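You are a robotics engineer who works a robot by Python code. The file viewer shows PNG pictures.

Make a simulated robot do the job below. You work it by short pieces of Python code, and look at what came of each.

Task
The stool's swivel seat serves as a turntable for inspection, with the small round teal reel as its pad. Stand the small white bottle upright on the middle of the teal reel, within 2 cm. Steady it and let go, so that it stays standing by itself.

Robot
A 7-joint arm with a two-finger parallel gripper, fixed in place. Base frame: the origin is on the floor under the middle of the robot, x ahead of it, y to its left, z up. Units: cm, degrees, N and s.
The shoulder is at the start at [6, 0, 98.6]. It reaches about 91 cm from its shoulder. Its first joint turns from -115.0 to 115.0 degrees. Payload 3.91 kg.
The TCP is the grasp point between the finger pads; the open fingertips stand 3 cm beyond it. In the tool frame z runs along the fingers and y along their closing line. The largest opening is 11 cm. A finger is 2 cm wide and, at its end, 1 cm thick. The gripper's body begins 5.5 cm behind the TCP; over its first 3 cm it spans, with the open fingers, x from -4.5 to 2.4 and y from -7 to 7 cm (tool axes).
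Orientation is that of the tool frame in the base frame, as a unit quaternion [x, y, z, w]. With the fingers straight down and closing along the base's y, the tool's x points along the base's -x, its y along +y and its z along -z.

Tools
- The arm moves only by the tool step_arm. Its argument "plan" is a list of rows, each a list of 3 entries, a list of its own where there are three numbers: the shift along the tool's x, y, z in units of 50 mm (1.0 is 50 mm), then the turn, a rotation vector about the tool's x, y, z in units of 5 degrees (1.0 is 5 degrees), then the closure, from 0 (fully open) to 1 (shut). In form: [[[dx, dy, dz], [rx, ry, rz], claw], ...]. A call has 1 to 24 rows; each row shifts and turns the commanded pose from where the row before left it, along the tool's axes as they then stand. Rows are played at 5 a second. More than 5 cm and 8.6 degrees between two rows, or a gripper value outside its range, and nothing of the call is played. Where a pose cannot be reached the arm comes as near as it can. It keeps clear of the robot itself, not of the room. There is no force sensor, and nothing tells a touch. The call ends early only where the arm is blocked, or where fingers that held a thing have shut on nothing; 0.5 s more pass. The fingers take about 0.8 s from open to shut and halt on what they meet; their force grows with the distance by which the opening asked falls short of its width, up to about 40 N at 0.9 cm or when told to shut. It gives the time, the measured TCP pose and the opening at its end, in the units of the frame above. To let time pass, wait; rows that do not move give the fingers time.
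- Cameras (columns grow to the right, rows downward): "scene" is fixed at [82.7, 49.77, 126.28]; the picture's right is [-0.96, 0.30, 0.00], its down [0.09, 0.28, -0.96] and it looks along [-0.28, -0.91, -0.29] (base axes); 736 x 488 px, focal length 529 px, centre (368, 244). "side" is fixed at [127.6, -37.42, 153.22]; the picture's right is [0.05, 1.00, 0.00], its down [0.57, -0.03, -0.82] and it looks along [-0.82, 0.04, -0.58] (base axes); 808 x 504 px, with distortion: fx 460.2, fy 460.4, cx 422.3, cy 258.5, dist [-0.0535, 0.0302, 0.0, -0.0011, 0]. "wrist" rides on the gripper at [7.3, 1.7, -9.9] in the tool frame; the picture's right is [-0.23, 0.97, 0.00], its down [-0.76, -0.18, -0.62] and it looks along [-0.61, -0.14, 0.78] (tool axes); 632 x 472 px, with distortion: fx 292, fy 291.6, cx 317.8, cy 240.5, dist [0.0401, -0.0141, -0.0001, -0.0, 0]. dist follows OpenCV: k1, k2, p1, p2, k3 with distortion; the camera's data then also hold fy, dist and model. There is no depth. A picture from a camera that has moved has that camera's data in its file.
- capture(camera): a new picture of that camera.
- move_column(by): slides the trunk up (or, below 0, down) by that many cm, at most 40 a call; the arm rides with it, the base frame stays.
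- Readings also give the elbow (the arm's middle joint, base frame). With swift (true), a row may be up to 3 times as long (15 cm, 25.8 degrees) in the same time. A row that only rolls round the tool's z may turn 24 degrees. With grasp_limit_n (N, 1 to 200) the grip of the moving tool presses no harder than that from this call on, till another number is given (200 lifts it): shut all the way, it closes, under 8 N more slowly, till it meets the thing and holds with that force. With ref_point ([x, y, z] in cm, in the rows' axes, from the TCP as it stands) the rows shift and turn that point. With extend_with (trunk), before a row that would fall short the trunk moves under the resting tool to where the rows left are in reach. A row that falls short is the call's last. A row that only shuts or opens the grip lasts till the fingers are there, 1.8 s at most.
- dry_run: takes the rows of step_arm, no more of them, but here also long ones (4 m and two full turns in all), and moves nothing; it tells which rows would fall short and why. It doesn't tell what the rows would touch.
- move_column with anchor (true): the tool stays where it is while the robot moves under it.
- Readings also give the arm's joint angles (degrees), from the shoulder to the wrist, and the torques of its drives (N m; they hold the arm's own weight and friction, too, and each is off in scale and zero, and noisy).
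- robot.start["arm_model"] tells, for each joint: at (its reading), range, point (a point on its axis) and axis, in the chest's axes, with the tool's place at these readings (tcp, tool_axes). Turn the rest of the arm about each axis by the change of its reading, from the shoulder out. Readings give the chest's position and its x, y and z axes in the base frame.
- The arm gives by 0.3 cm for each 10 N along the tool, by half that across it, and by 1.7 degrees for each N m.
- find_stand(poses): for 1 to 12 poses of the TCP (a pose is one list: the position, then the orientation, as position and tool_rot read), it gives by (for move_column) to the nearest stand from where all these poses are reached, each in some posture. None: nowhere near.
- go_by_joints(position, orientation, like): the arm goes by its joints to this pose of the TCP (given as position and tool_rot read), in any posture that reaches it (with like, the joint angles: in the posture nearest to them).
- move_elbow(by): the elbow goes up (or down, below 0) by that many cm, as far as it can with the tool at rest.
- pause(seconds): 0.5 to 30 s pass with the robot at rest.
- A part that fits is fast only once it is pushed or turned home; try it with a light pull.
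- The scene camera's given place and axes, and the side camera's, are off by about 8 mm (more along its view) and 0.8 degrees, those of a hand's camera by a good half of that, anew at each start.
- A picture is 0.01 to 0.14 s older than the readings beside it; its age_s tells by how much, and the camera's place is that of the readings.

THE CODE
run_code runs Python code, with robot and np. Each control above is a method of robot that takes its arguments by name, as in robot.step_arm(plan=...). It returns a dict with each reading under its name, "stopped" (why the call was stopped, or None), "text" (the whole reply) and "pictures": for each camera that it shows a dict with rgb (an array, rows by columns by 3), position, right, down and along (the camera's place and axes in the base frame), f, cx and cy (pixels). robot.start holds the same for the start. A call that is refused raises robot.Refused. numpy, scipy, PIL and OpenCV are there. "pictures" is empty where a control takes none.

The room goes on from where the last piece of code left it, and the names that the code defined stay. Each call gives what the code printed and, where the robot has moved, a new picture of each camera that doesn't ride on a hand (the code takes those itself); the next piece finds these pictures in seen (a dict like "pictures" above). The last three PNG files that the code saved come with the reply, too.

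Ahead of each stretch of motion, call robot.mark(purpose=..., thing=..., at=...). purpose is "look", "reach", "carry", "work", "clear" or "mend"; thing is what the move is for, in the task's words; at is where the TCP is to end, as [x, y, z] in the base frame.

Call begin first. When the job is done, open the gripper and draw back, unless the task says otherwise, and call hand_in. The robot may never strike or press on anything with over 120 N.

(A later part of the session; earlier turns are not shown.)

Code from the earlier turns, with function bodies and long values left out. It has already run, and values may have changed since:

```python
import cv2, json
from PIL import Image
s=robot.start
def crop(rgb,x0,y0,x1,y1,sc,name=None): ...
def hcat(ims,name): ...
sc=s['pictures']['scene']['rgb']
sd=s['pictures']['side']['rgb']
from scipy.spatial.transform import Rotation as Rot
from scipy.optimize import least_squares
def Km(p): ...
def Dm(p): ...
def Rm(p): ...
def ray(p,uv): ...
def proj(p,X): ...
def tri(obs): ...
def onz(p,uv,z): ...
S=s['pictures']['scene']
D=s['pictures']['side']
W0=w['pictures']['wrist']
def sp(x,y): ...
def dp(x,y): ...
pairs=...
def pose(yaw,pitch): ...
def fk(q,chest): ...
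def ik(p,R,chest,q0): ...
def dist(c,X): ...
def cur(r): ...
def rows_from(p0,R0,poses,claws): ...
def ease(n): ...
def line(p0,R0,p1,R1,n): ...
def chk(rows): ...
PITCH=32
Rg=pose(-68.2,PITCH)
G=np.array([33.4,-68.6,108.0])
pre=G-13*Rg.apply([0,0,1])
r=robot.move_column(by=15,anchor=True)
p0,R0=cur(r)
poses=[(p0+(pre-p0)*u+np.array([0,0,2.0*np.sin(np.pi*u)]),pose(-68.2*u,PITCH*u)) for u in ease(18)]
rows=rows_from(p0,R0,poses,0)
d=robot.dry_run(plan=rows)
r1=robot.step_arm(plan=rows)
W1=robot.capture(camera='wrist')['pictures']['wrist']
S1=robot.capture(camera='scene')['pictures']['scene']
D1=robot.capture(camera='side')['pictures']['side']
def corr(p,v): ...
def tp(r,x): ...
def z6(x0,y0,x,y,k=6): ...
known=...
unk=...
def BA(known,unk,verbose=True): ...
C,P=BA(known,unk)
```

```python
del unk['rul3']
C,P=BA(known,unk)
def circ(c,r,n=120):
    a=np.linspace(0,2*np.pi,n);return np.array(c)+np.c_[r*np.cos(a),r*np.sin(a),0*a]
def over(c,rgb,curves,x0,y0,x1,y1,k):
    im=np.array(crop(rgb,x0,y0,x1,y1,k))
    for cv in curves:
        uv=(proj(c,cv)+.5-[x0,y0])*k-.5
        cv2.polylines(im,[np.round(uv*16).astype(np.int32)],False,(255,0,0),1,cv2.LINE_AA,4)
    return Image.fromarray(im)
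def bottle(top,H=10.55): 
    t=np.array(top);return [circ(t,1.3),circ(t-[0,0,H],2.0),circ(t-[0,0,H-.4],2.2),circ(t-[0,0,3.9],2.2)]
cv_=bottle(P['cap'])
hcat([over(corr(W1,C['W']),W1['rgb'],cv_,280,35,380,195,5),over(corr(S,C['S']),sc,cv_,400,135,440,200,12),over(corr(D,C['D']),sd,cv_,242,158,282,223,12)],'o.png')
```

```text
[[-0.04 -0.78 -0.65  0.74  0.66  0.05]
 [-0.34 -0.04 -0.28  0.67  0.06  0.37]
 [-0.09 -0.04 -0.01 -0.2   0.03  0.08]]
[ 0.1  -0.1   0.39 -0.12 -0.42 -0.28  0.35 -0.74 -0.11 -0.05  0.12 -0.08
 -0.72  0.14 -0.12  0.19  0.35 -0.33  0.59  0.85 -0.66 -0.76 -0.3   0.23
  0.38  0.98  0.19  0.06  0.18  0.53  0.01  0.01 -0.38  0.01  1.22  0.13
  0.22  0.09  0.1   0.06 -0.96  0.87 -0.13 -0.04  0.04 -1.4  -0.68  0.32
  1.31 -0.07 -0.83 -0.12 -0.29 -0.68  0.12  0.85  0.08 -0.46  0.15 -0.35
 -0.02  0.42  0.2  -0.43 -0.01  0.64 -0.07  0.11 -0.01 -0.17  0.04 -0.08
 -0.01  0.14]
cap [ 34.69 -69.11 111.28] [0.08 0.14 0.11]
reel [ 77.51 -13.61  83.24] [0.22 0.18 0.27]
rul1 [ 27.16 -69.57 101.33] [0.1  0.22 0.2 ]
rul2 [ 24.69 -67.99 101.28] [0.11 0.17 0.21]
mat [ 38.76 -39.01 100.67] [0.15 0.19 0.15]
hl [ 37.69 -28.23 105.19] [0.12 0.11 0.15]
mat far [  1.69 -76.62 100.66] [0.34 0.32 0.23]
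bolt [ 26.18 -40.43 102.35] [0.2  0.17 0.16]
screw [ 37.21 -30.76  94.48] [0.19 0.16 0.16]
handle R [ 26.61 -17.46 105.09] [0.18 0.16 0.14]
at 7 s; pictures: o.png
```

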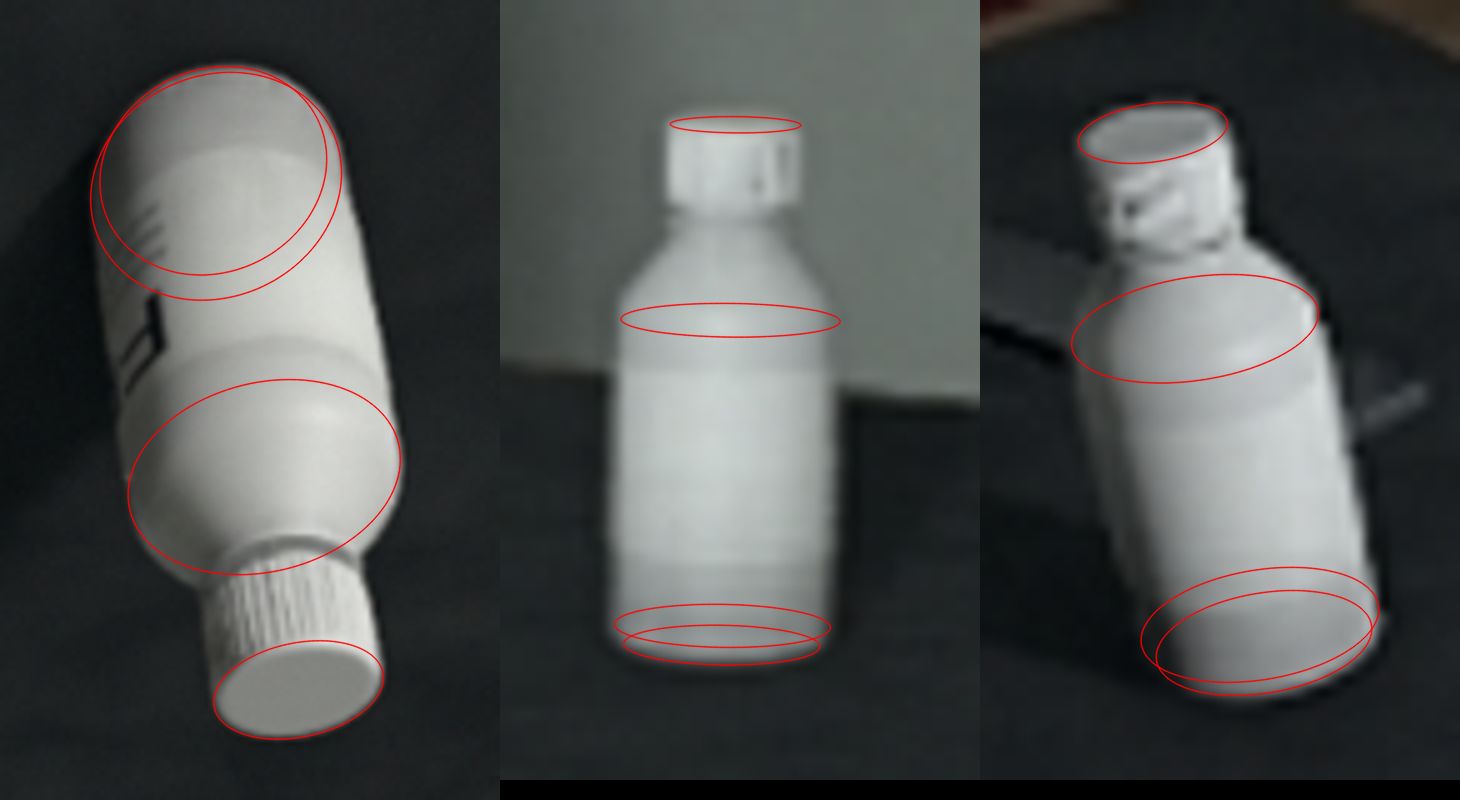

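```python
G=np.array([34.69,-69.11,106.6])
robot.mark(purpose='reach',thing='small white bottle',at=[float(v) for v in G])
p0,R0=cur(r1)
poses=line(p0,R0,G,Rg,9)
rows=rows_from(p0,R0,poses,[0,0,0,0.04,0.1,0.16,0.22,0.28,0.34]);chk(rows)
rows+=[[[0,0,0],[0,0,0],1.0]]
print(robot.dry_run(plan=rows)['text'])
r2=robot.step_arm(plan=rows,grasp_limit_n=18);print(r2['text'])
def snap(): return [robot.capture(camera=k)['pictures'][k] for k in ('wrist','scene','side')]
W2,S2,D2=snap()
over(corr(W2,C['W']),W2['rgb'],cv_,0,0,632,472,2).save('wrist.png')
hcat([over(corr(S,C['S']),S2['rgb'],cv_,370,90,490,210,6),over(corr(D,C['D']),D2['rgb'],cv_,215,110,335,230,6)],'g.png')
```

```text
max step 2.4446937196139276 0.04227254345007499
every row is in reach
clock: 11.2
position: [34.65, -68.86, 106.62]
tool_rot: [0.541, 0.795, -0.156, 0.226]
width: 4.29
joint angles: [58.7, 55.4, -18.9, 59.7, 23.7, 35.9, -12.4]
joint torques: [0.41, -17.34, -1.21, -9.68, 0.15, -0.44, -0.03]
elbow: [22.6, -29.73, 132.65]
joints allow a turn about the tool's z of: [200.0, -200.0]
trunk travel left (down, up): [-72.1, 26.9]
chest position: [-0.06, -0.05, 113.56]
chest axes: [[1.0, 0.0, -0.0001], [0.0, 1.0, 0.0], [0.0001, 0.0, 1.0]]
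at 11 s; pictures: scene, side, wrist.png, g.png
```

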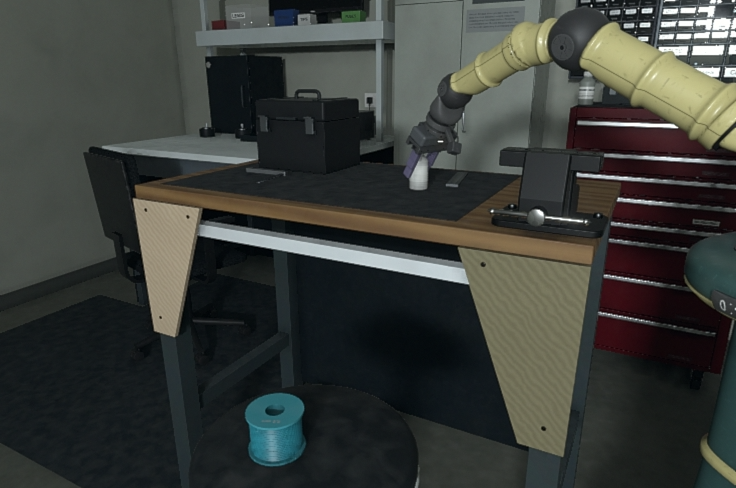

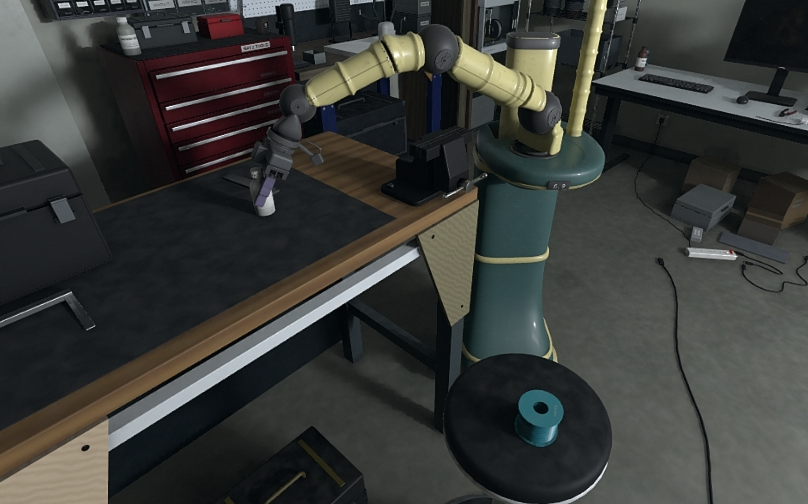

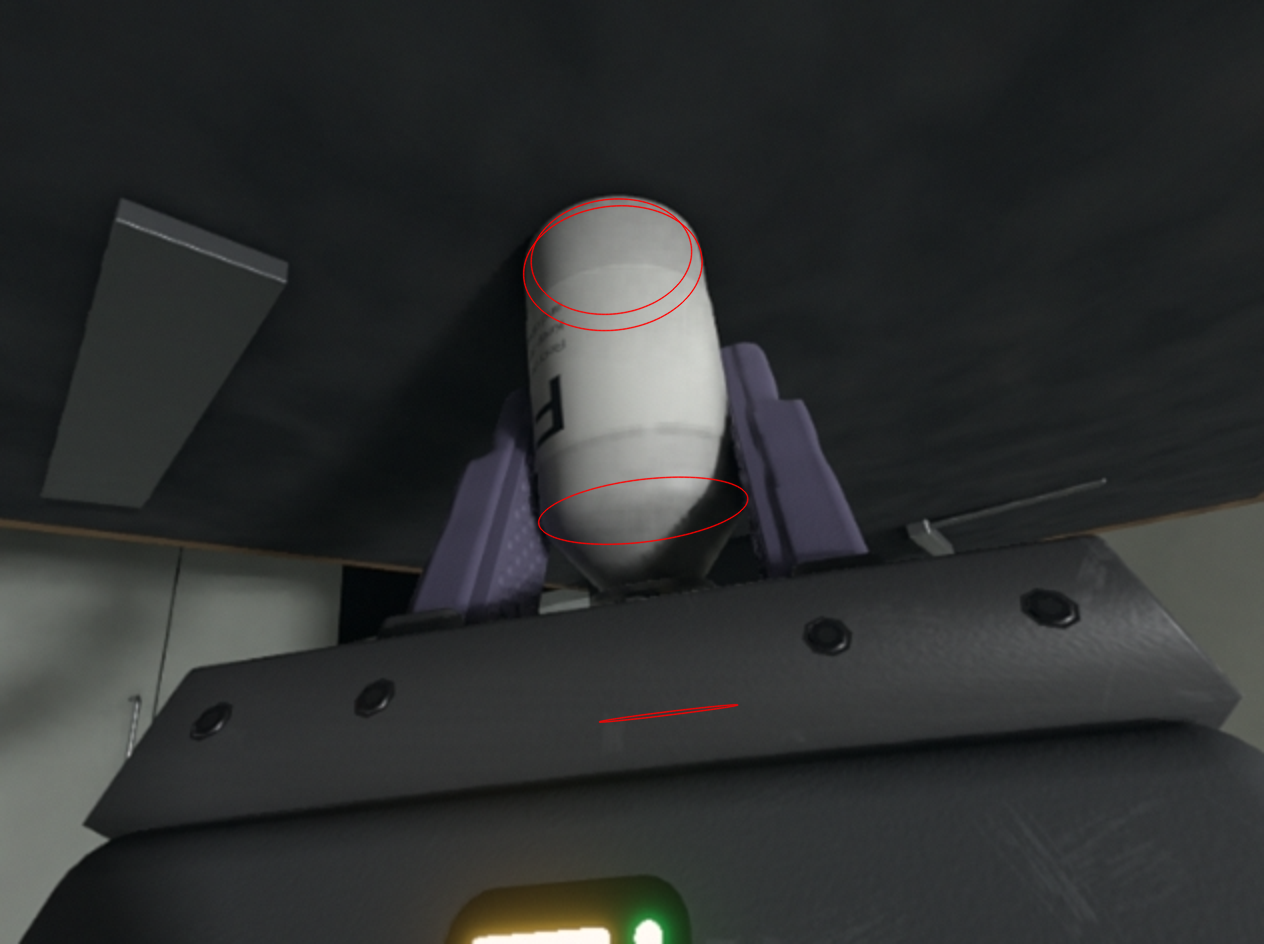

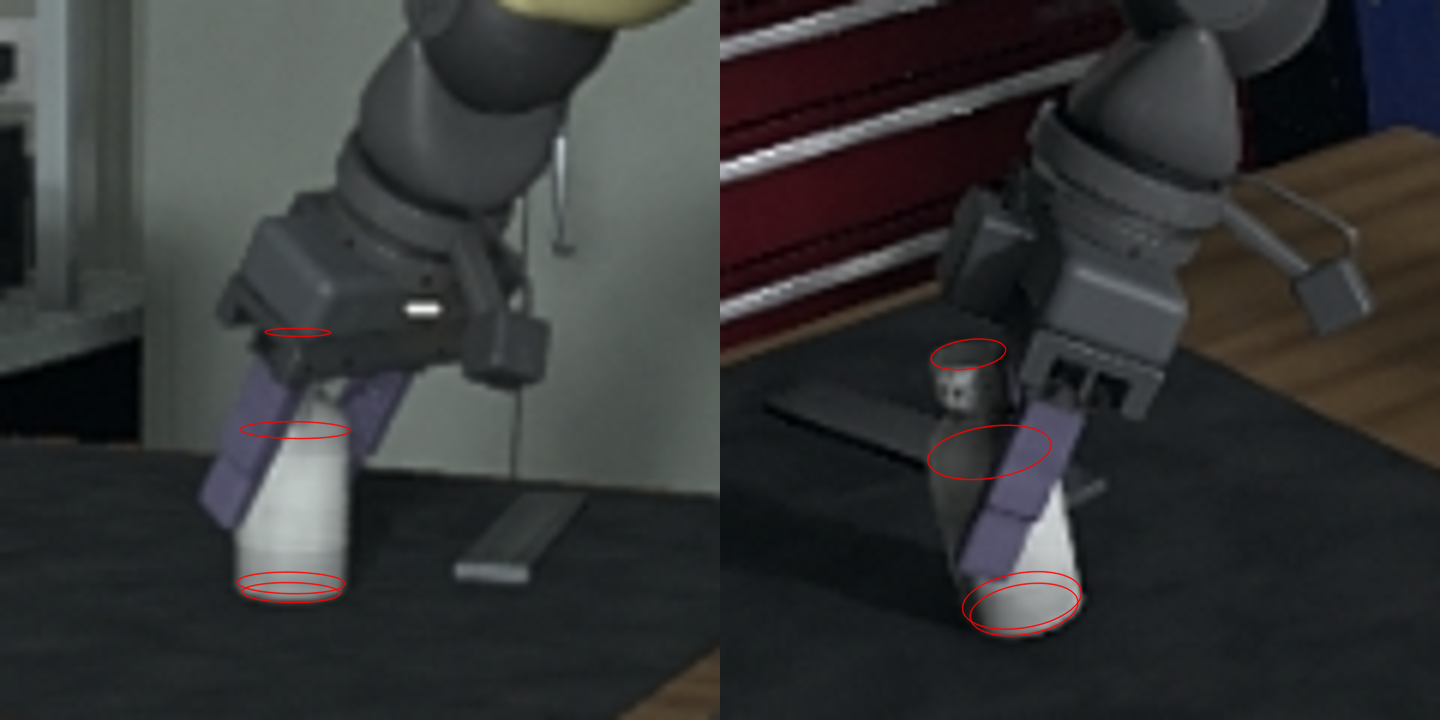

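```python
from scipy.interpolate import BSpline
p2,R2=cur(r2)
Bt=R2.inv().apply(np.array([34.69,-69.08,100.70])-p2);Ut=R2.inv().apply([0,0,1]);print(Bt,Ut)
reel=P['reel'].copy()
a0=np.degrees(np.arctan2(p2[1],p2[0]-6));a1=np.degrees(np.arctan2(reel[1],reel[0]-6))
Rp=Rot.from_euler('z',a1-a0,degrees=True)*R2
place=reel-Rp.apply(Bt);hov=place+[0,0,4.0]
def cyl(p): return np.array([np.degrees(np.arctan2(p[1],p[0]-6)),np.hypot(p[0]-6,p[1]),p[2]])
def uncyl(c): return np.stack([6+c[...,1]*np.cos(np.radians(c[...,0])),c[...,1]*np.sin(np.radians(c[...,0])),c[...,2]],-1)
c0,c1=cyl(p2),cyl(hov)
cp=np.array([c0,c0+[0,0,4],[c0[0]+2,72.5,114.5],[-48,71,114.5],[-30,71,114],[c1[0]-2,72,108],c1+[0,0,6],c1])
k=3;kn=np.r_[[0]*k,np.linspace(0,1,len(cp)-k+1),[1]*k]
cc=BSpline(kn,cp,k)(np.linspace(0,1,1000));xx=uncyl(cc);L=np.r_[0,np.cumsum(np.linalg.norm(np.diff(xx,axis=0),axis=1))]
v=np.minimum(1,np.minimum((np.arange(24)+.8)/4.5,(23-np.arange(24)+.7)/4.5));u=np.cumsum(v)/v.sum()*L[-1]
cs=np.stack([np.interp(u,L,cc[:,i]) for i in range(3)],1)
poses=[(uncyl(c),Rot.from_euler('z',(c[0]-c0[0])/(c1[0]-c0[0])*(a1-a0),degrees=True)*R2) for c in cs]
print(cs);rows=rows_from(p2,R2,poses,1);chk(rows)
d=robot.dry_run(plan=rows);print(d['text'])
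if 'every row is in reach' in d['text']:
    robot.mark(purpose='carry',thing='small white bottle',at=[float(v) for v in place])
    r3=robot.step_arm(plan=rows);print(r3['text'])
    W3,S3,D3=snap()
    p3,R3=cur(r3);print('bottom',tp(r3,Bt),'axis',R3.apply(Ut)*57.3)
    cv_=bottle(tp(r3,Bt)+[0,0,10.55])+[circ(reel,4.0),circ(reel,1.3)]
    over(corr(W3,C['W']),W3['rgb'],cv_,130,40,480,330,4).save('wrist.png')
    hcat([over(corr(S,C['S']),S3['rgb'],cv_,215,310,335,470,6),over(corr(D,C['D']),D3['rgb'],cv_,485,300,605,460,6)],'g.png')
```

```text
[ 2.94 -0.02  5.14] [-0.53 -0.   -0.85]
[[-67.4   74.57 107.39]
 [-67.23  74.43 109.1 ]
 [-66.34  73.89 111.44]
 [-63.97  73.01 113.2 ]
 [-60.66  72.34 114.01]
 [-57.25  71.9  114.33]
 [-53.8   71.59 114.44]
 [-50.33  71.37 114.44]
 [-46.85  71.21 114.4 ]
 [-43.37  71.11 114.32]
 [-39.88  71.06 114.18]
 [-36.39  71.06 113.93]
 [-32.92  71.1  113.53]
 [-29.46  71.19 112.96]
 [-26.04  71.31 112.17]
 [-22.67  71.47 111.11]
 [-19.4   71.65 109.71]
 [-16.3   71.87 107.8 ]
 [-13.63  72.13 105.1 ]
 [-11.8   72.37 101.47]
 [-11.03  72.5   98.05]
 [-10.79  72.56  95.47]
 [-10.74  72.57  93.84]
 [-10.74  72.57  93.16]]
max step 4.330354461693991 3.4864482473679503
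every row is in reach
clock: 16.5
position: [77.25, -13.39, 93.48]
tool_rot: [0.101, 0.956, -0.027, 0.274]
width: 4.29
joint angles: [7.1, 61.6, -6.6, 70.6, 14.9, 16.4, -9.6]
joint torques: [0.29, -18.54, -0.35, -9.92, 0.04, -0.45, -0.02]
elbow: [41.44, -4.96, 128.84]
joints allow a turn about the tool's z of: [220.0, -220.0]
trunk travel left (down, up): [-72.1, 26.9]
chest position: [-0.04, -0.05, 113.57]
chest axes: [[1.0, 0.0, -0.0003], [0.0, 1.0, 0.0], [0.0003, 0.0, 1.0]]
bottom [ 77.47 -13.44  87.56] axis [-0.17 -0.39 57.3 ]
at 16 s; pictures: scene, side, wrist.png, g.png
```

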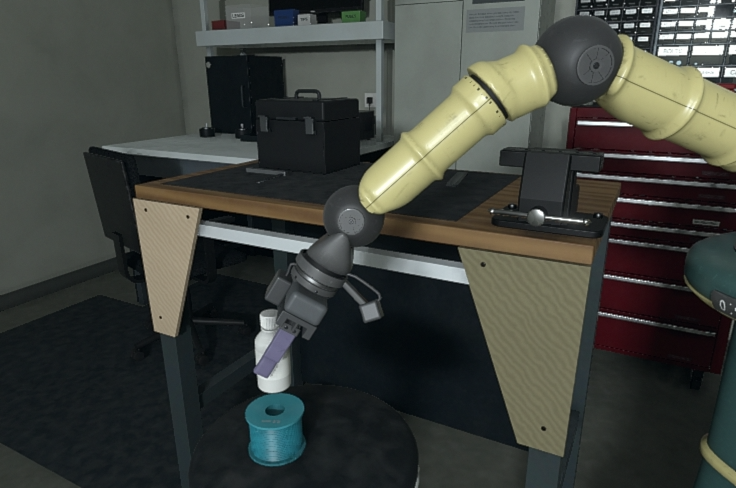

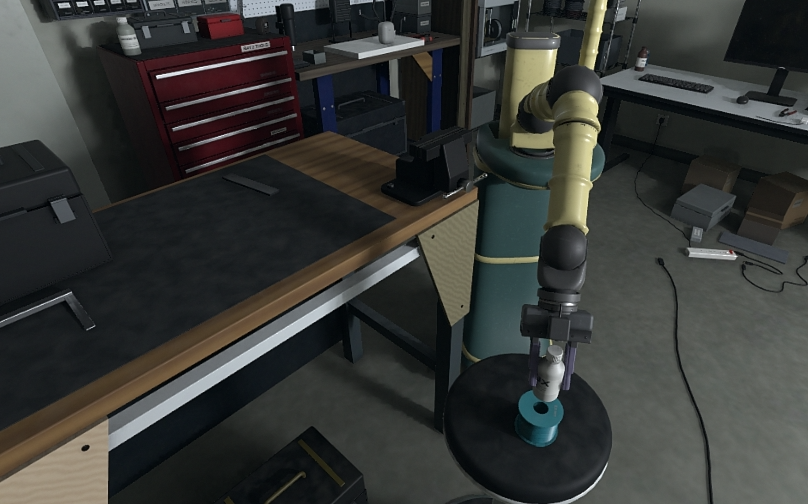

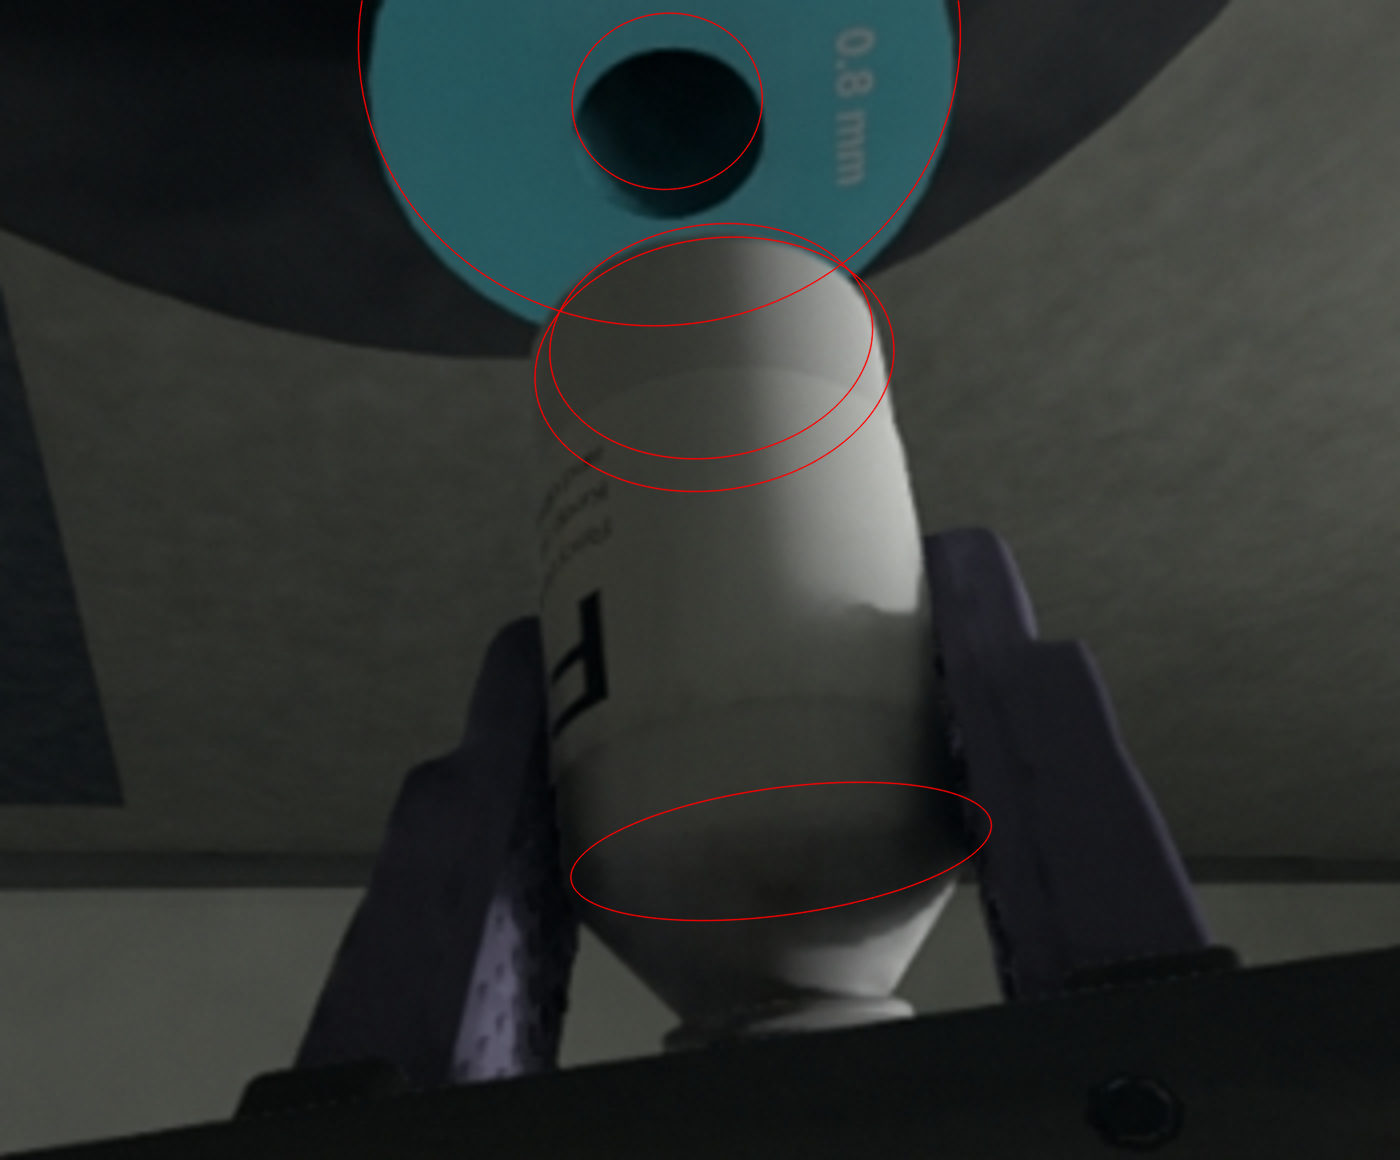

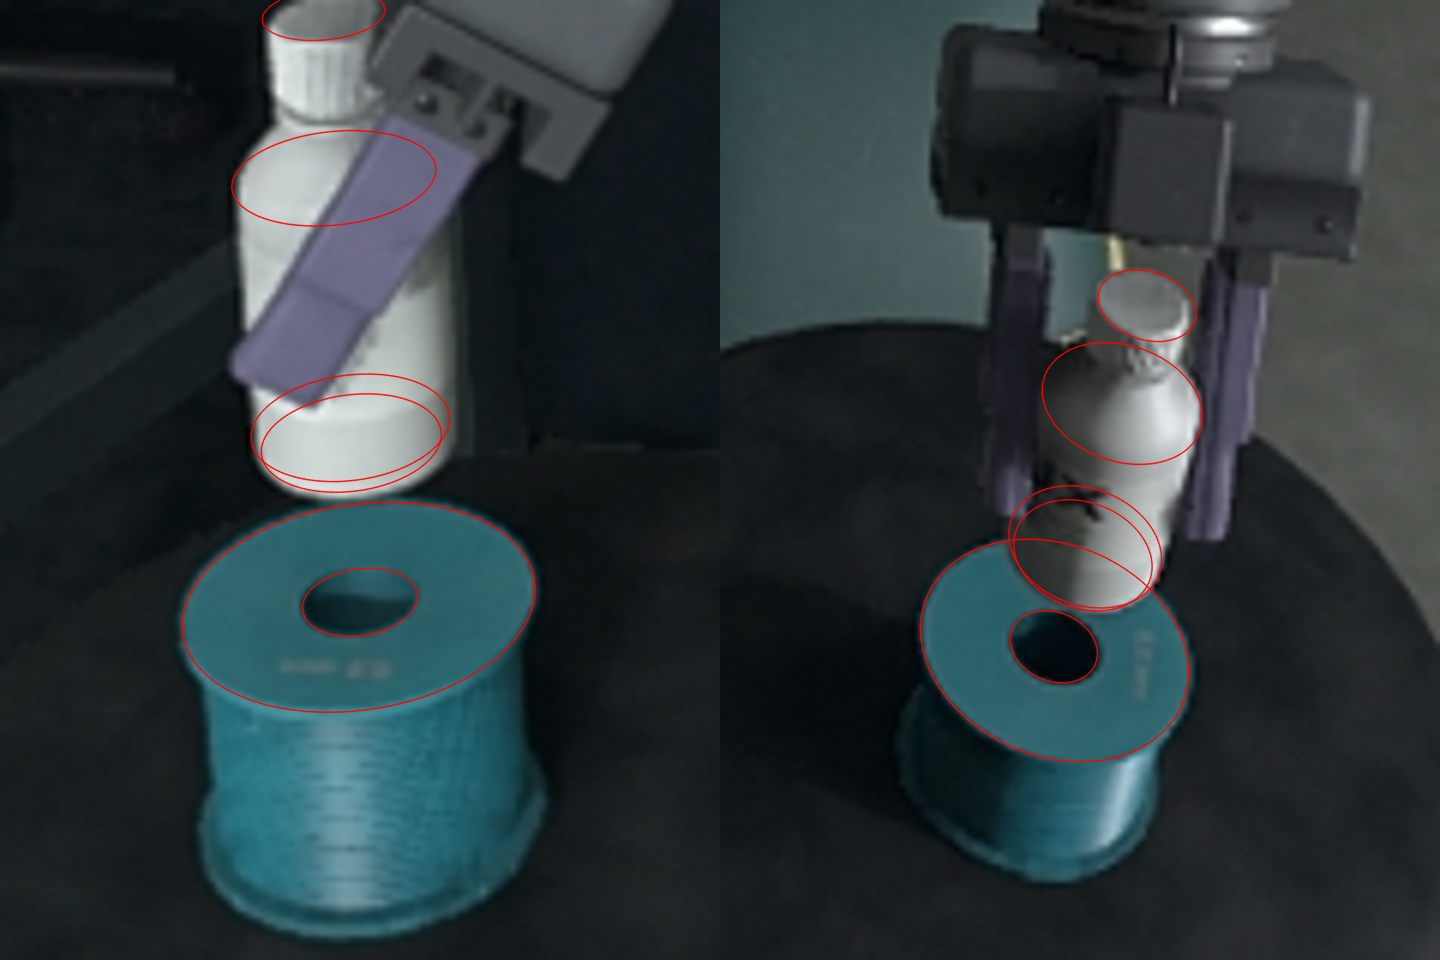

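```python
known2=known+[('S',S,tp(r3,Bt),proj(corr(S,C['S']),tp(r3,Bt))[0]+np.array([6,4])/6),
('S',S,tp(r3,Bt+10.55*Ut),proj(corr(S,C['S']),tp(r3,Bt)+[0,0,10.55])[0]+np.array([3,2])/6),
('D',D,tp(r3,Bt),proj(corr(D,C['D']),tp(r3,Bt))[0]+np.array([2,-1])/6),
('D',D,tp(r3,Bt+10.55*Ut),proj(corr(D,C['D']),tp(r3,Bt)+[0,0,10.55])[0]+np.array([-1,-2])/6),
('S',S,tp(r3,[0,3.15,3]),z6(215,310,271,389)),
('D',D,tp(r3,[-1,2.65,3]),z6(485,300,487,539))]
unk2={k:list(v) for k,v in unk.items()}
unk2['reel'].append(('W',W3,proj(corr(W3,C['W']),reel)[0]+np.array([2.5,31.5])/4))
unk2['rul1'].append(('W',W2,z6(0,0,288,283,2)));unk2['rul2'].append(('W',W2,z6(0,0,117,219,2)))
C2,P2=BA(known2,unk2)
# edge fit of the reel's top face in the hand picture
from scipy.ndimage import map_coordinates,gaussian_filter
def edges(c,rgb,cen,rad,angs,half=.5):
    g=gaussian_filter(rgb[...,1].astype(float)+rgb[...,2]-rgb[...,0],.5);out=[]
    for a in np.radians(angs):
        rr=np.linspace(rad-half,rad+half,61);X=cen+np.c_[rr*np.cos(a),rr*np.sin(a),0*rr];uv=proj(c,X)
        if uv.min()<1: continue
        pr=map_coordinates(g,[uv[:,1],uv[:,0]],order=3);d=np.abs(np.gradient(pr));i=d.argmax()
        if 3<i<57 and np.ptp(pr)>50: out.append(uv[i])
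    return out
Wc=corr(W3,C2['W']);rc=P2['reel']
for nm,c,rgb in (('W',Wc,W3['rgb']),('S',corr(S,C2['S']),sc),('D',corr(D,C2['D']),sd)):
  for rad in (1.3,4.0):
    e=edges(c,rgb,rc,rad,np.arange(0,360,5),.4);X=np.array([onz(c,uv,rc[2]) for uv in e])
    f=least_squares(lambda v:np.hypot(X[:,0]-v[0],X[:,1]-v[1])-v[2],[rc[0],rc[1],rad],loss='cauchy',f_scale=.03);print(nm,len(e),np.round(f.x,3).tolist(),np.median(abs(f.fun)))
cv_=[circ(rc,4.0),circ(rc,1.3)]
over(Wc,W3['rgb'],cv_,180,0,430,200,4).save('wrist.png')
```

```text
[[-0.1  -0.88 -0.68  0.78  0.67 -0.13]
 [-0.39 -0.2  -0.33  0.79  0.05  0.33]
 [-0.13 -0.04 -0.17 -0.12 -0.04  0.06]]
[ 0.04 -0.16  0.25 -0.14 -0.23 -0.51  0.55 -0.9  -0.17 -0.17  0.01 -0.43
 -0.5   0.05  0.   -0.03  1.22 -0.38  1.3   0.6  -1.33 -0.48 -0.93  0.19
  0.03 -0.13  0.82  0.17 -0.29 -0.2  -0.26  0.1  -0.11  0.8   0.19 -0.01
  0.25  0.9   0.25  0.06  0.13  0.53 -0.85 -1.06 -0.28  0.08  0.66  0.89
  0.09 -0.93  0.24  0.64  0.4  -0.13 -0.14  0.25 -0.94  1.97  0.31 -0.41
 -0.14 -0.31 -0.27  0.35 -0.46  0.37  1.07 -0.1  -0.8   0.01  0.01 -0.59
 -0.04  0.8   0.11 -0.2   0.19 -0.46 -0.02  0.55  0.21 -0.46 -0.01  0.7
 -0.05  0.08 -0.01 -0.13  0.05 -0.1  -0.01  0.17]
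cap [ 34.71 -69.13 111.27] [0.09 0.13 0.1 ]
reel [ 77.71 -13.71  83.41] [0.08 0.07 0.1 ]
rul1 [ 27.16 -69.63 101.18] [0.1  0.21 0.18]
rul2 [ 24.65 -68.1  101.03] [0.11 0.14 0.13]
mat [ 38.76 -39.08 100.62] [0.12 0.17 0.12]
hl [ 37.68 -28.27 105.14] [0.09 0.1  0.12]
mat far [  1.66 -76.66 100.54] [0.33 0.29 0.21]
bolt [ 26.21 -40.45 102.29] [0.18 0.17 0.15]
screw [ 37.27 -30.79  94.44] [0.15 0.15 0.13]
handle R [ 26.65 -17.48 105.02] [0.16 0.14 0.11]
W 72 [77.761, -13.747, 1.325] 0.006863047126169919
W 43 [77.753, -13.744, 3.982] 0.009828688044739575
S 42 [77.664, -13.619, 1.318] 0.007272347101745846
S 57 [77.657, -13.654, 4.033] 0.0221612426117499
D 68 [77.725, -13.671, 1.316] 0.011542435476563417
D 65 [77.746, -13.667, 4.039] 0.013144809964916071
at 16 s; pictures: wrist.png
```

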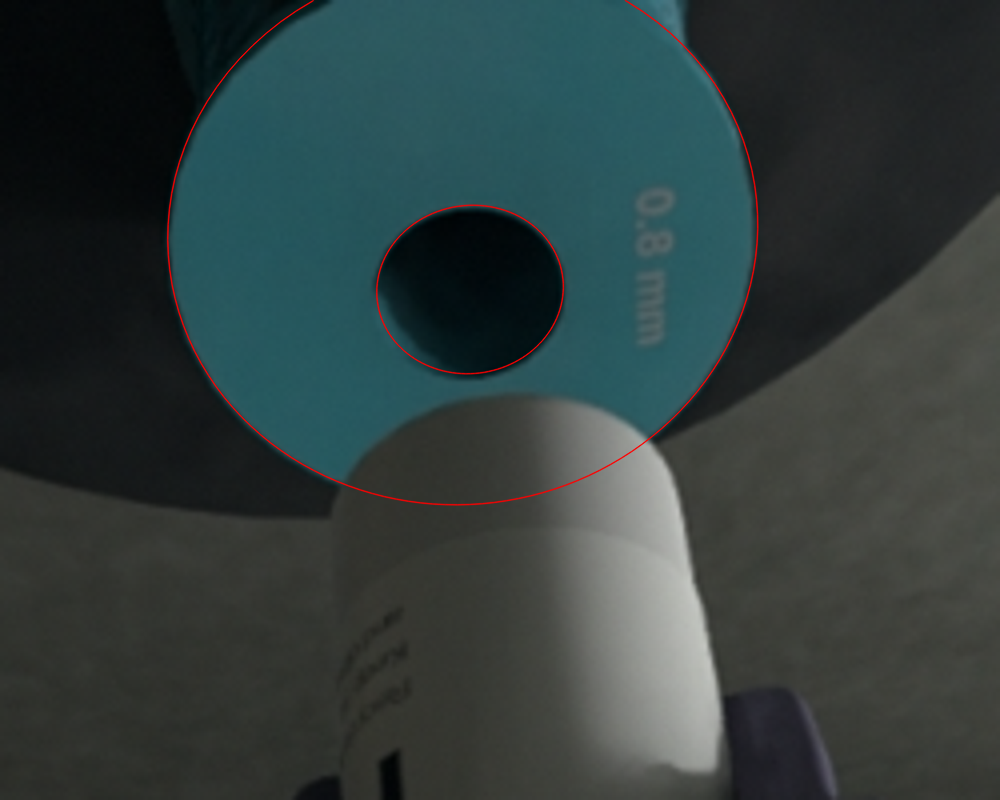

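```python
Wn=robot.capture(camera='wrist')['pictures']['wrist']
print(Wn['position'],W3['position'],tp(r3,[7.3,1.7,-9.9]))
up=R3.apply(Ut);Rp=Rot.from_rotvec(np.cross(up,[0,0,1]))*R3
place=np.array([77.76,-13.71,83.44])-Rp.apply(Bt);print(place)
us=[.12,.35,.6,.78,.9,.96,1.0,1.0]
rv=(Rp*R3.inv()).as_rotvec()
poses=[(p3+(place-p3)*np.array([min(1,u/.6),min(1,u/.6),u]),Rot.from_rotvec(rv*min(1,u/.6))*R3) for u in us]
rows=rows_from(p3,R3,poses,1);chk(rows)
robot.mark(purpose='carry',thing='small white bottle',at=[float(v) for v in place])
r4=robot.step_arm(plan=rows);print(r4['text'])
W4,S4,D4=snap()
p4,R4=cur(r4);print('bottom',tp(r4,Bt),'axis',R4.apply(Ut)*57.3)
cv_=bottle(rc+[0,0,10.55])+[circ(rc,4.0)]
over(corr(W4,C2['W']),W4['rgb'],cv_,180,30,440,230,5).save('wrist.png')
hcat([over(corr(S,C2['S']),S4['rgb'],cv_,230,325,320,470,7),over(corr(D,C2['D']),D4['rgb'],cv_,500,320,590,465,7)],'g.png')
```

```text
[66.43 -9.44 97.91] [66.43 -9.44 97.91] [66.42 -9.37 98.02]
[ 77.55 -13.62  89.36]
max step 1.0422744856138486 0.17649474028831644
clock: 18.1
position: [77.5, -13.62, 89.4]
tool_rot: [0.1, 0.956, -0.03, 0.273]
width: 4.29
joint angles: [7.4, 66.4, -6.2, 68.0, 14.8, 14.2, -9.7]
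joint torques: [0.48, -16.2, -0.25, -7.13, -0.01, -0.2, -0.08]
elbow: [42.71, -4.93, 125.49]
joints allow a turn about the tool's z of: [220.0, -220.0]
trunk travel left (down, up): [-72.1, 26.9]
chest position: [-0.09, -0.04, 113.58]
chest axes: [[1.0, 0.0, 0.0002], [0.0, 1.0, -0.0001], [-0.0002, 0.0001, 1.0]]
bottom [ 77.71 -13.7   83.48] axis [-0.02 -0.04 57.3 ]
at 18 s; pictures: scene, side, wrist.png, g.png
```

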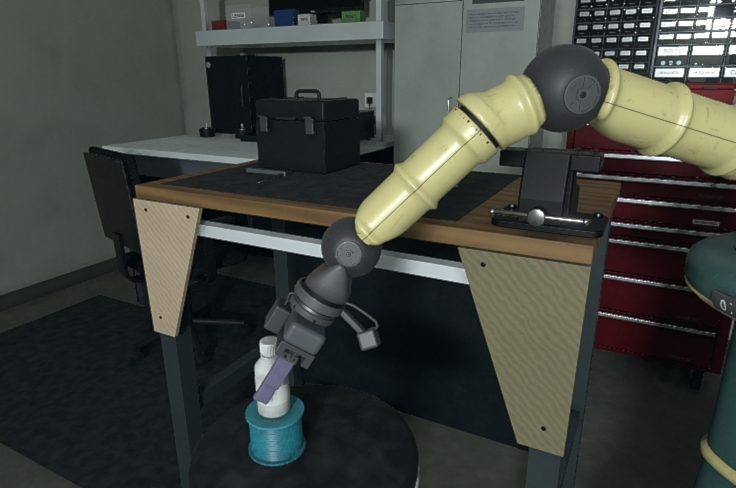

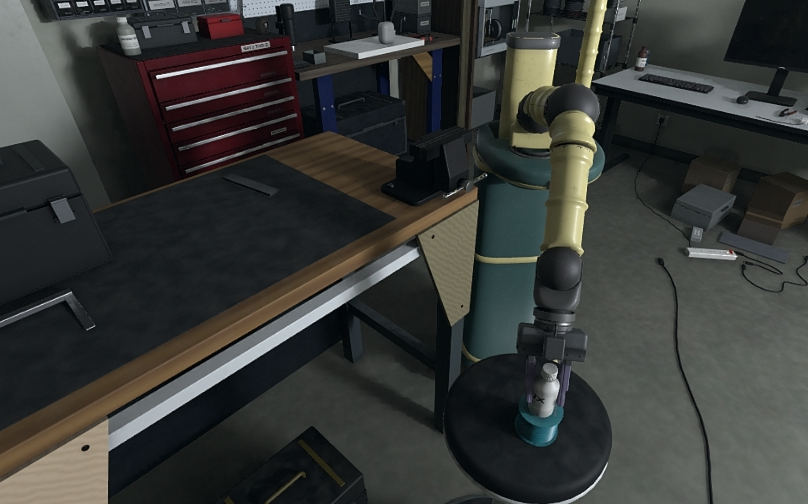

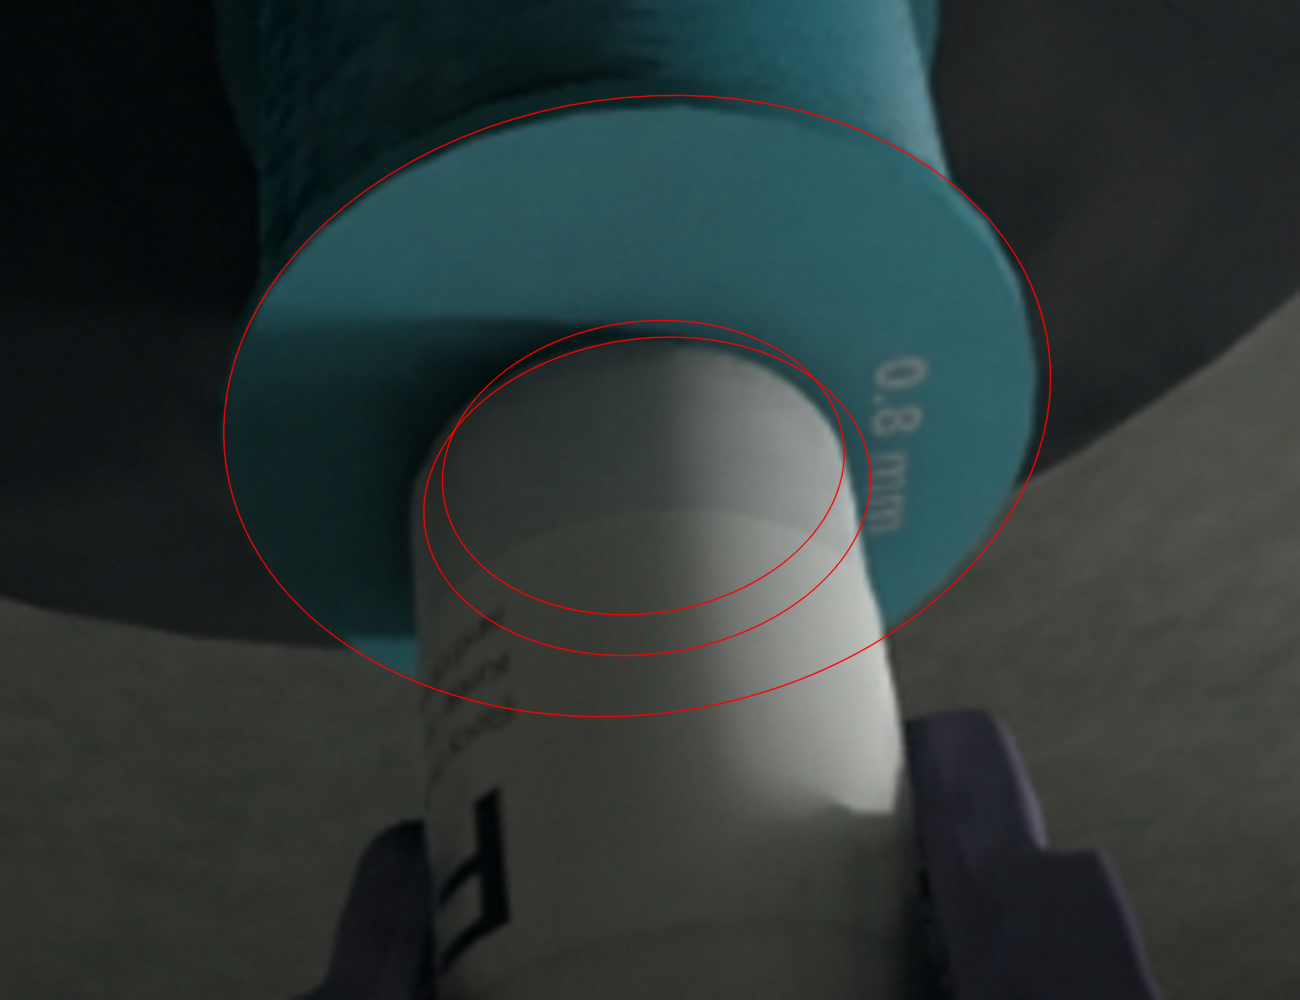

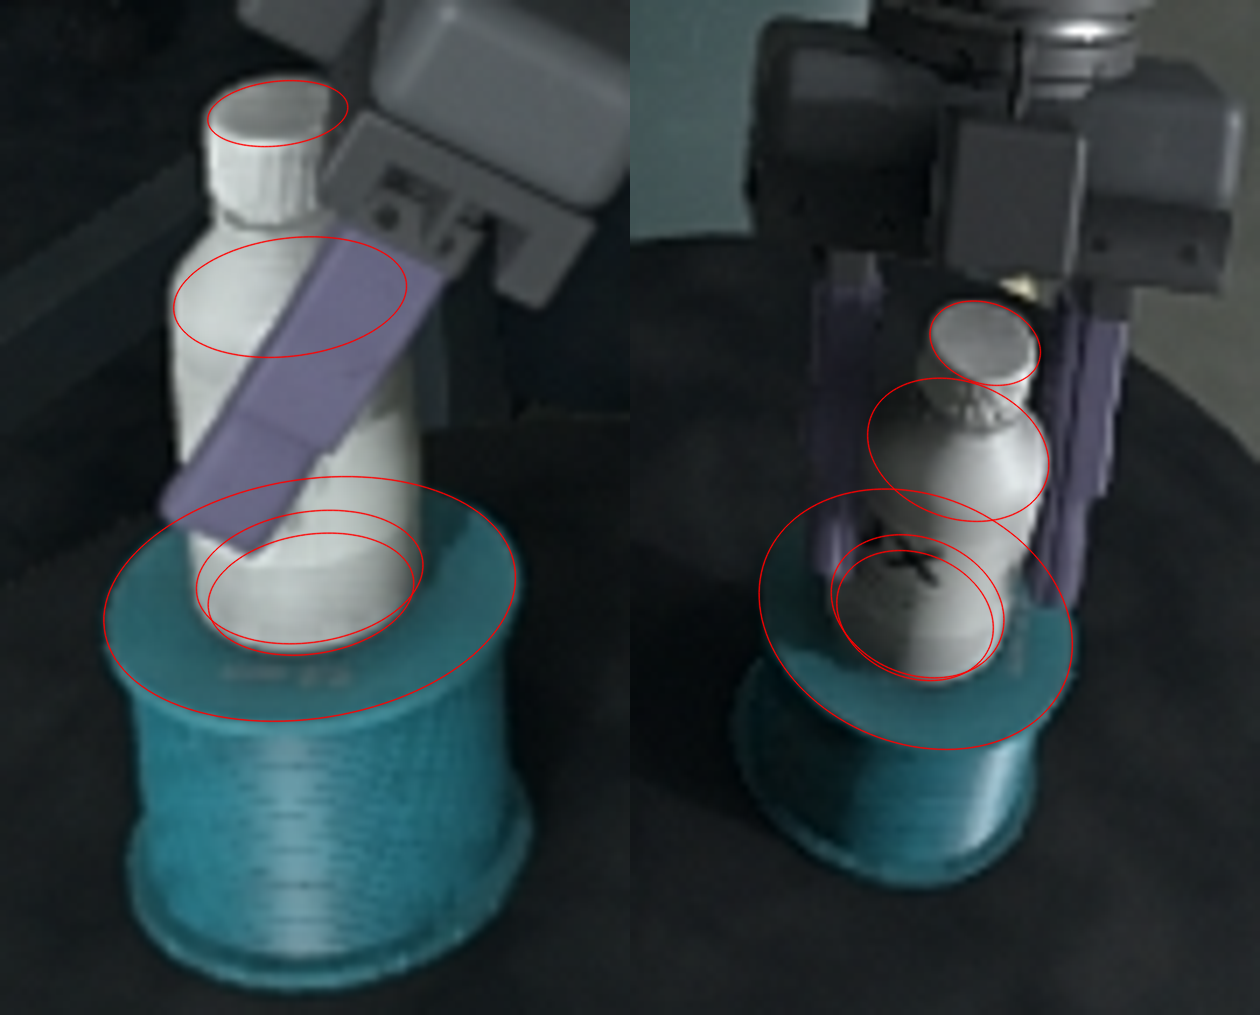

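```python
E=[]
for Wx in (W3,W4):
    c=corr(Wx,C2['W']);e=edges(c,Wx['rgb'],rc,4.0,np.arange(0,360,3),.35);E.append((c,e))
for z in (83.0,83.2,83.4,83.6):
    o=[]
    for c,e in E:
        X=np.array([onz(c,uv,z) for uv in e])
        f=least_squares(lambda v:np.hypot(X[:,0]-v[0],X[:,1]-v[1])-v[2],[rc[0],rc[1],4],loss='cauchy',f_scale=.03);o.append((len(e),np.round(f.x,3).tolist(),round(np.median(abs(f.fun)),3)))
    print(z,o)
print(W4['position'],tp(r4,[7.3,1.7,-9.9]),W4['along'],R4.apply([-0.61,-0.14,0.78]))
def br(a,g): return np.clip(255*(a/255.)**g,0,255).astype(np.uint8)
hcat([crop(br(x['rgb'],.6),250,80,360,230,5) for x in (W2,W3,W4)],'cmp.png')
for a in (W2,W3):
    A=cv2.cvtColor(a['rgb'],cv2.COLOR_RGB2GRAY)[150:225,266:290].astype(np.float32);B=cv2.cvtColor(W4['rgb'],cv2.COLOR_RGB2GRAY)[150:225,266:290].astype(np.float32)
    print(cv2.findTransformECC(A,B,np.eye(2,3,dtype=np.float32),cv2.MOTION_TRANSLATION))
hcat([crop(br(S4['rgb'],.7),245,390,305,435,12),crop(br(D4['rgb'],.7),512,388,572,433,12)],'g.png')
```

```text
83.0 [(71, [78.082, -13.867, 4.097], np.float64(0.007)), (60, [78.122, -13.928, 4.086], np.float64(0.009))]
83.2 [(71, [77.923, -13.808, 4.042], np.float64(0.007)), (60, [77.909, -13.851, 4.01], np.float64(0.009))]
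83.4 [(71, [77.763, -13.749, 3.988], np.float64(0.007)), (60, [77.696, -13.773, 3.935], np.float64(0.009))]
83.6 [(71, [77.604, -13.69, 3.933], np.float64(0.007)), (60, [77.482, -13.696, 3.859], np.float64(0.009))]
[66.78 -9.7  93.83] [66.68 -9.57 93.94] [ 0.88 -0.33 -0.34] [ 0.88 -0.33 -0.34]
(0.6459328367199694, array([[ 1.  ,  0.  ,  0.4 ],
       [ 0.  ,  1.  , -0.05]], dtype=float32))
(0.9893805186113864, array([[ 1.  ,  0.  ,  0.01],
       [ 0.  ,  1.  , -0.08]], dtype=float32))
at 18 s; pictures: cmp.png, g.png
```

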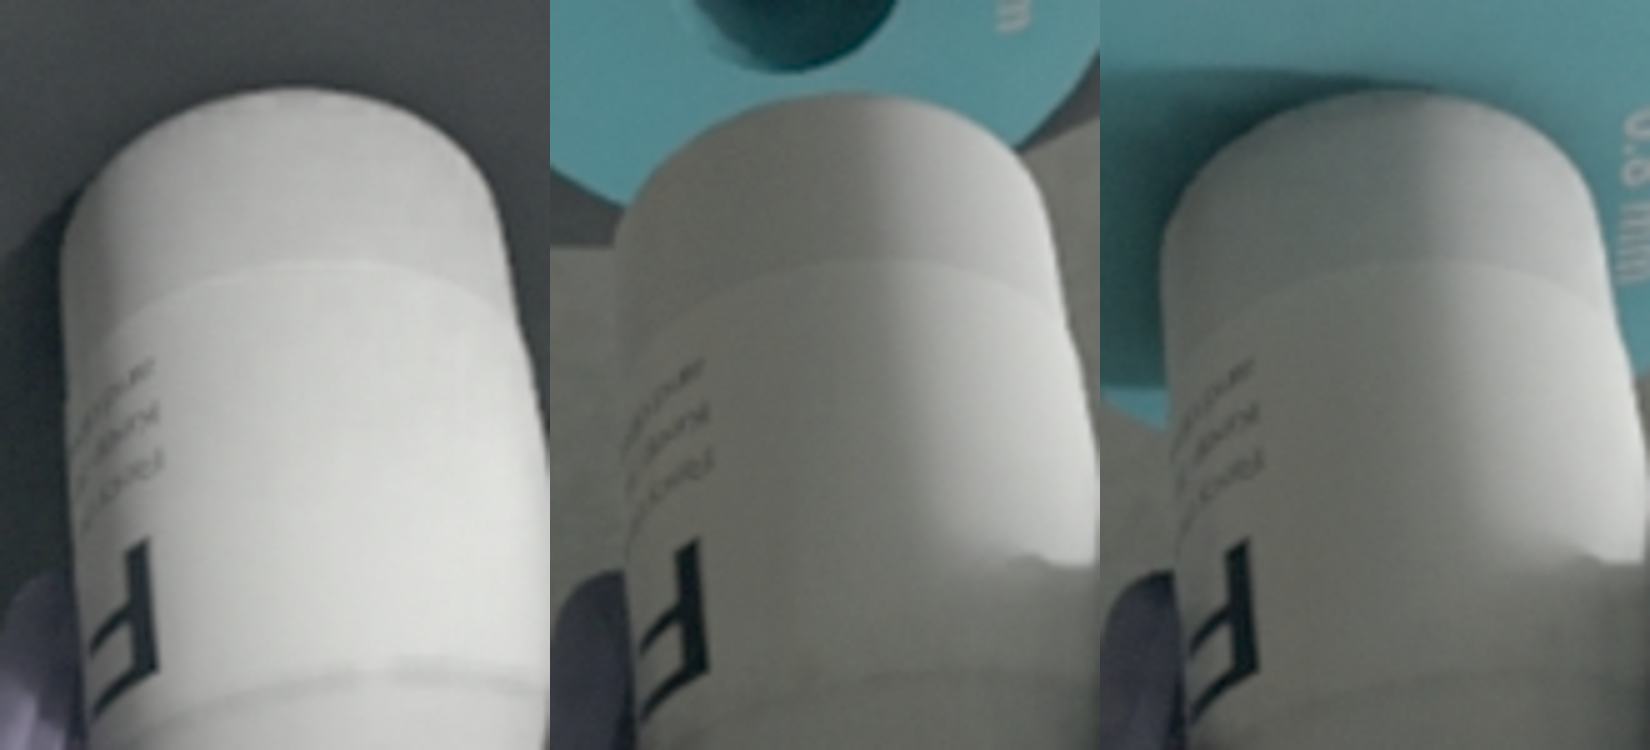

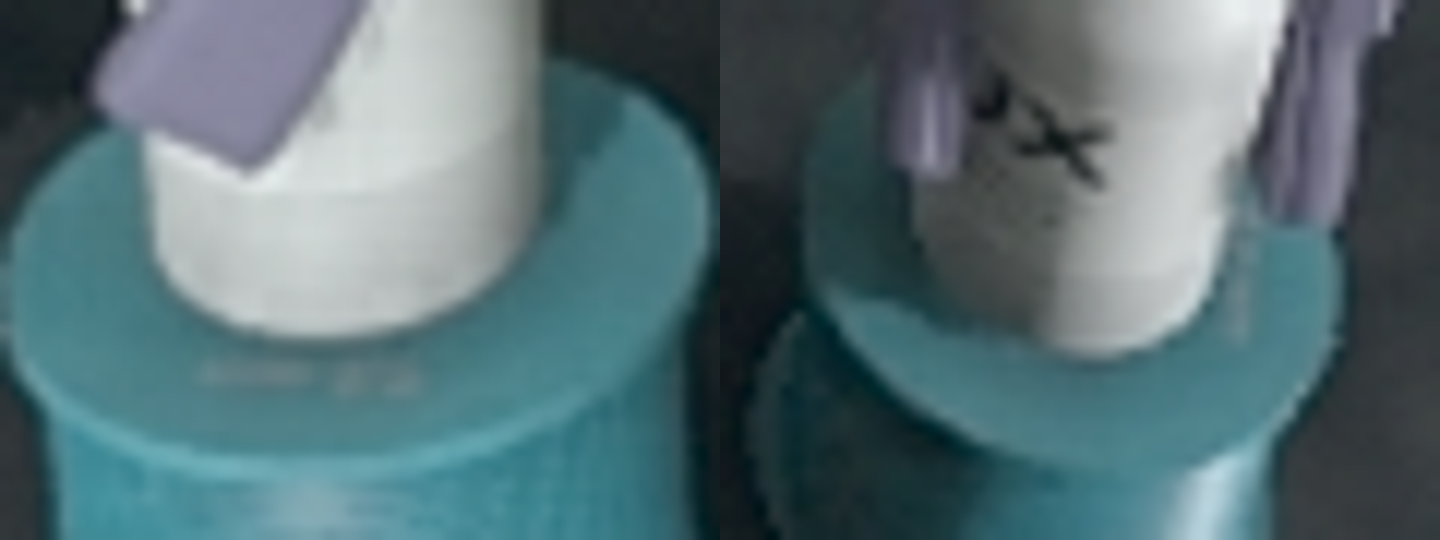

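```python
end=p4-16*R4.apply([0,0,1])
robot.mark(purpose='clear',thing='small white bottle',at=[float(v) for v in end])
rows=[[[0,0,0],[0,0,0],0.54],[[0,0,0],[0,0,0],0.3]]+rows_from(p4,R4,line(p4,R4,end,R4,9),[.2,.1,0,0,0,0,0,0,0]);chk(rows)
d=robot.dry_run(plan=rows);print(d['text'])
if 'every row is in reach' in d['text']:
    r5=robot.step_arm(plan=rows);print(r5['text'])
    W5,S5,D5=snap()
    over(corr(W5,C2['W']),W5['rgb'],cv_,180,0,440,230,4).save('wrist.png')
    hcat([over(corr(S,C2['S']),S5['rgb'],cv_,230,325,320,470,7),over(corr(D,C2['D']),D5['rgb'],cv_,500,320,590,465,7)],'g.png')
```

```text
max step 2.6556927297668094 6.376620503641818e-15
every row is in reach
clock: 21.1
position: [69.27, -11.99, 102.64]
tool_rot: [0.099, 0.957, -0.035, 0.272]
width: 10.96
joint angles: [5.4, 42.8, -7.3, 92.7, 13.4, 13.2, -9.8]
joint torques: [0.57, -15.25, -0.52, -8.94, -0.01, -0.34, -0.01]
elbow: [34.9, -3.07, 139.63]
joints allow a turn about the tool's z of: [230.0, -230.0]
trunk travel left (down, up): [-72.1, 26.9]
chest position: [-0.04, -0.05, 113.57]
chest axes: [[1.0, 0.0, -0.0003], [0.0, 1.0, 0.0], [0.0003, 0.0, 1.0]]
at 21 s; pictures: scene, side, wrist.png, g.png
```

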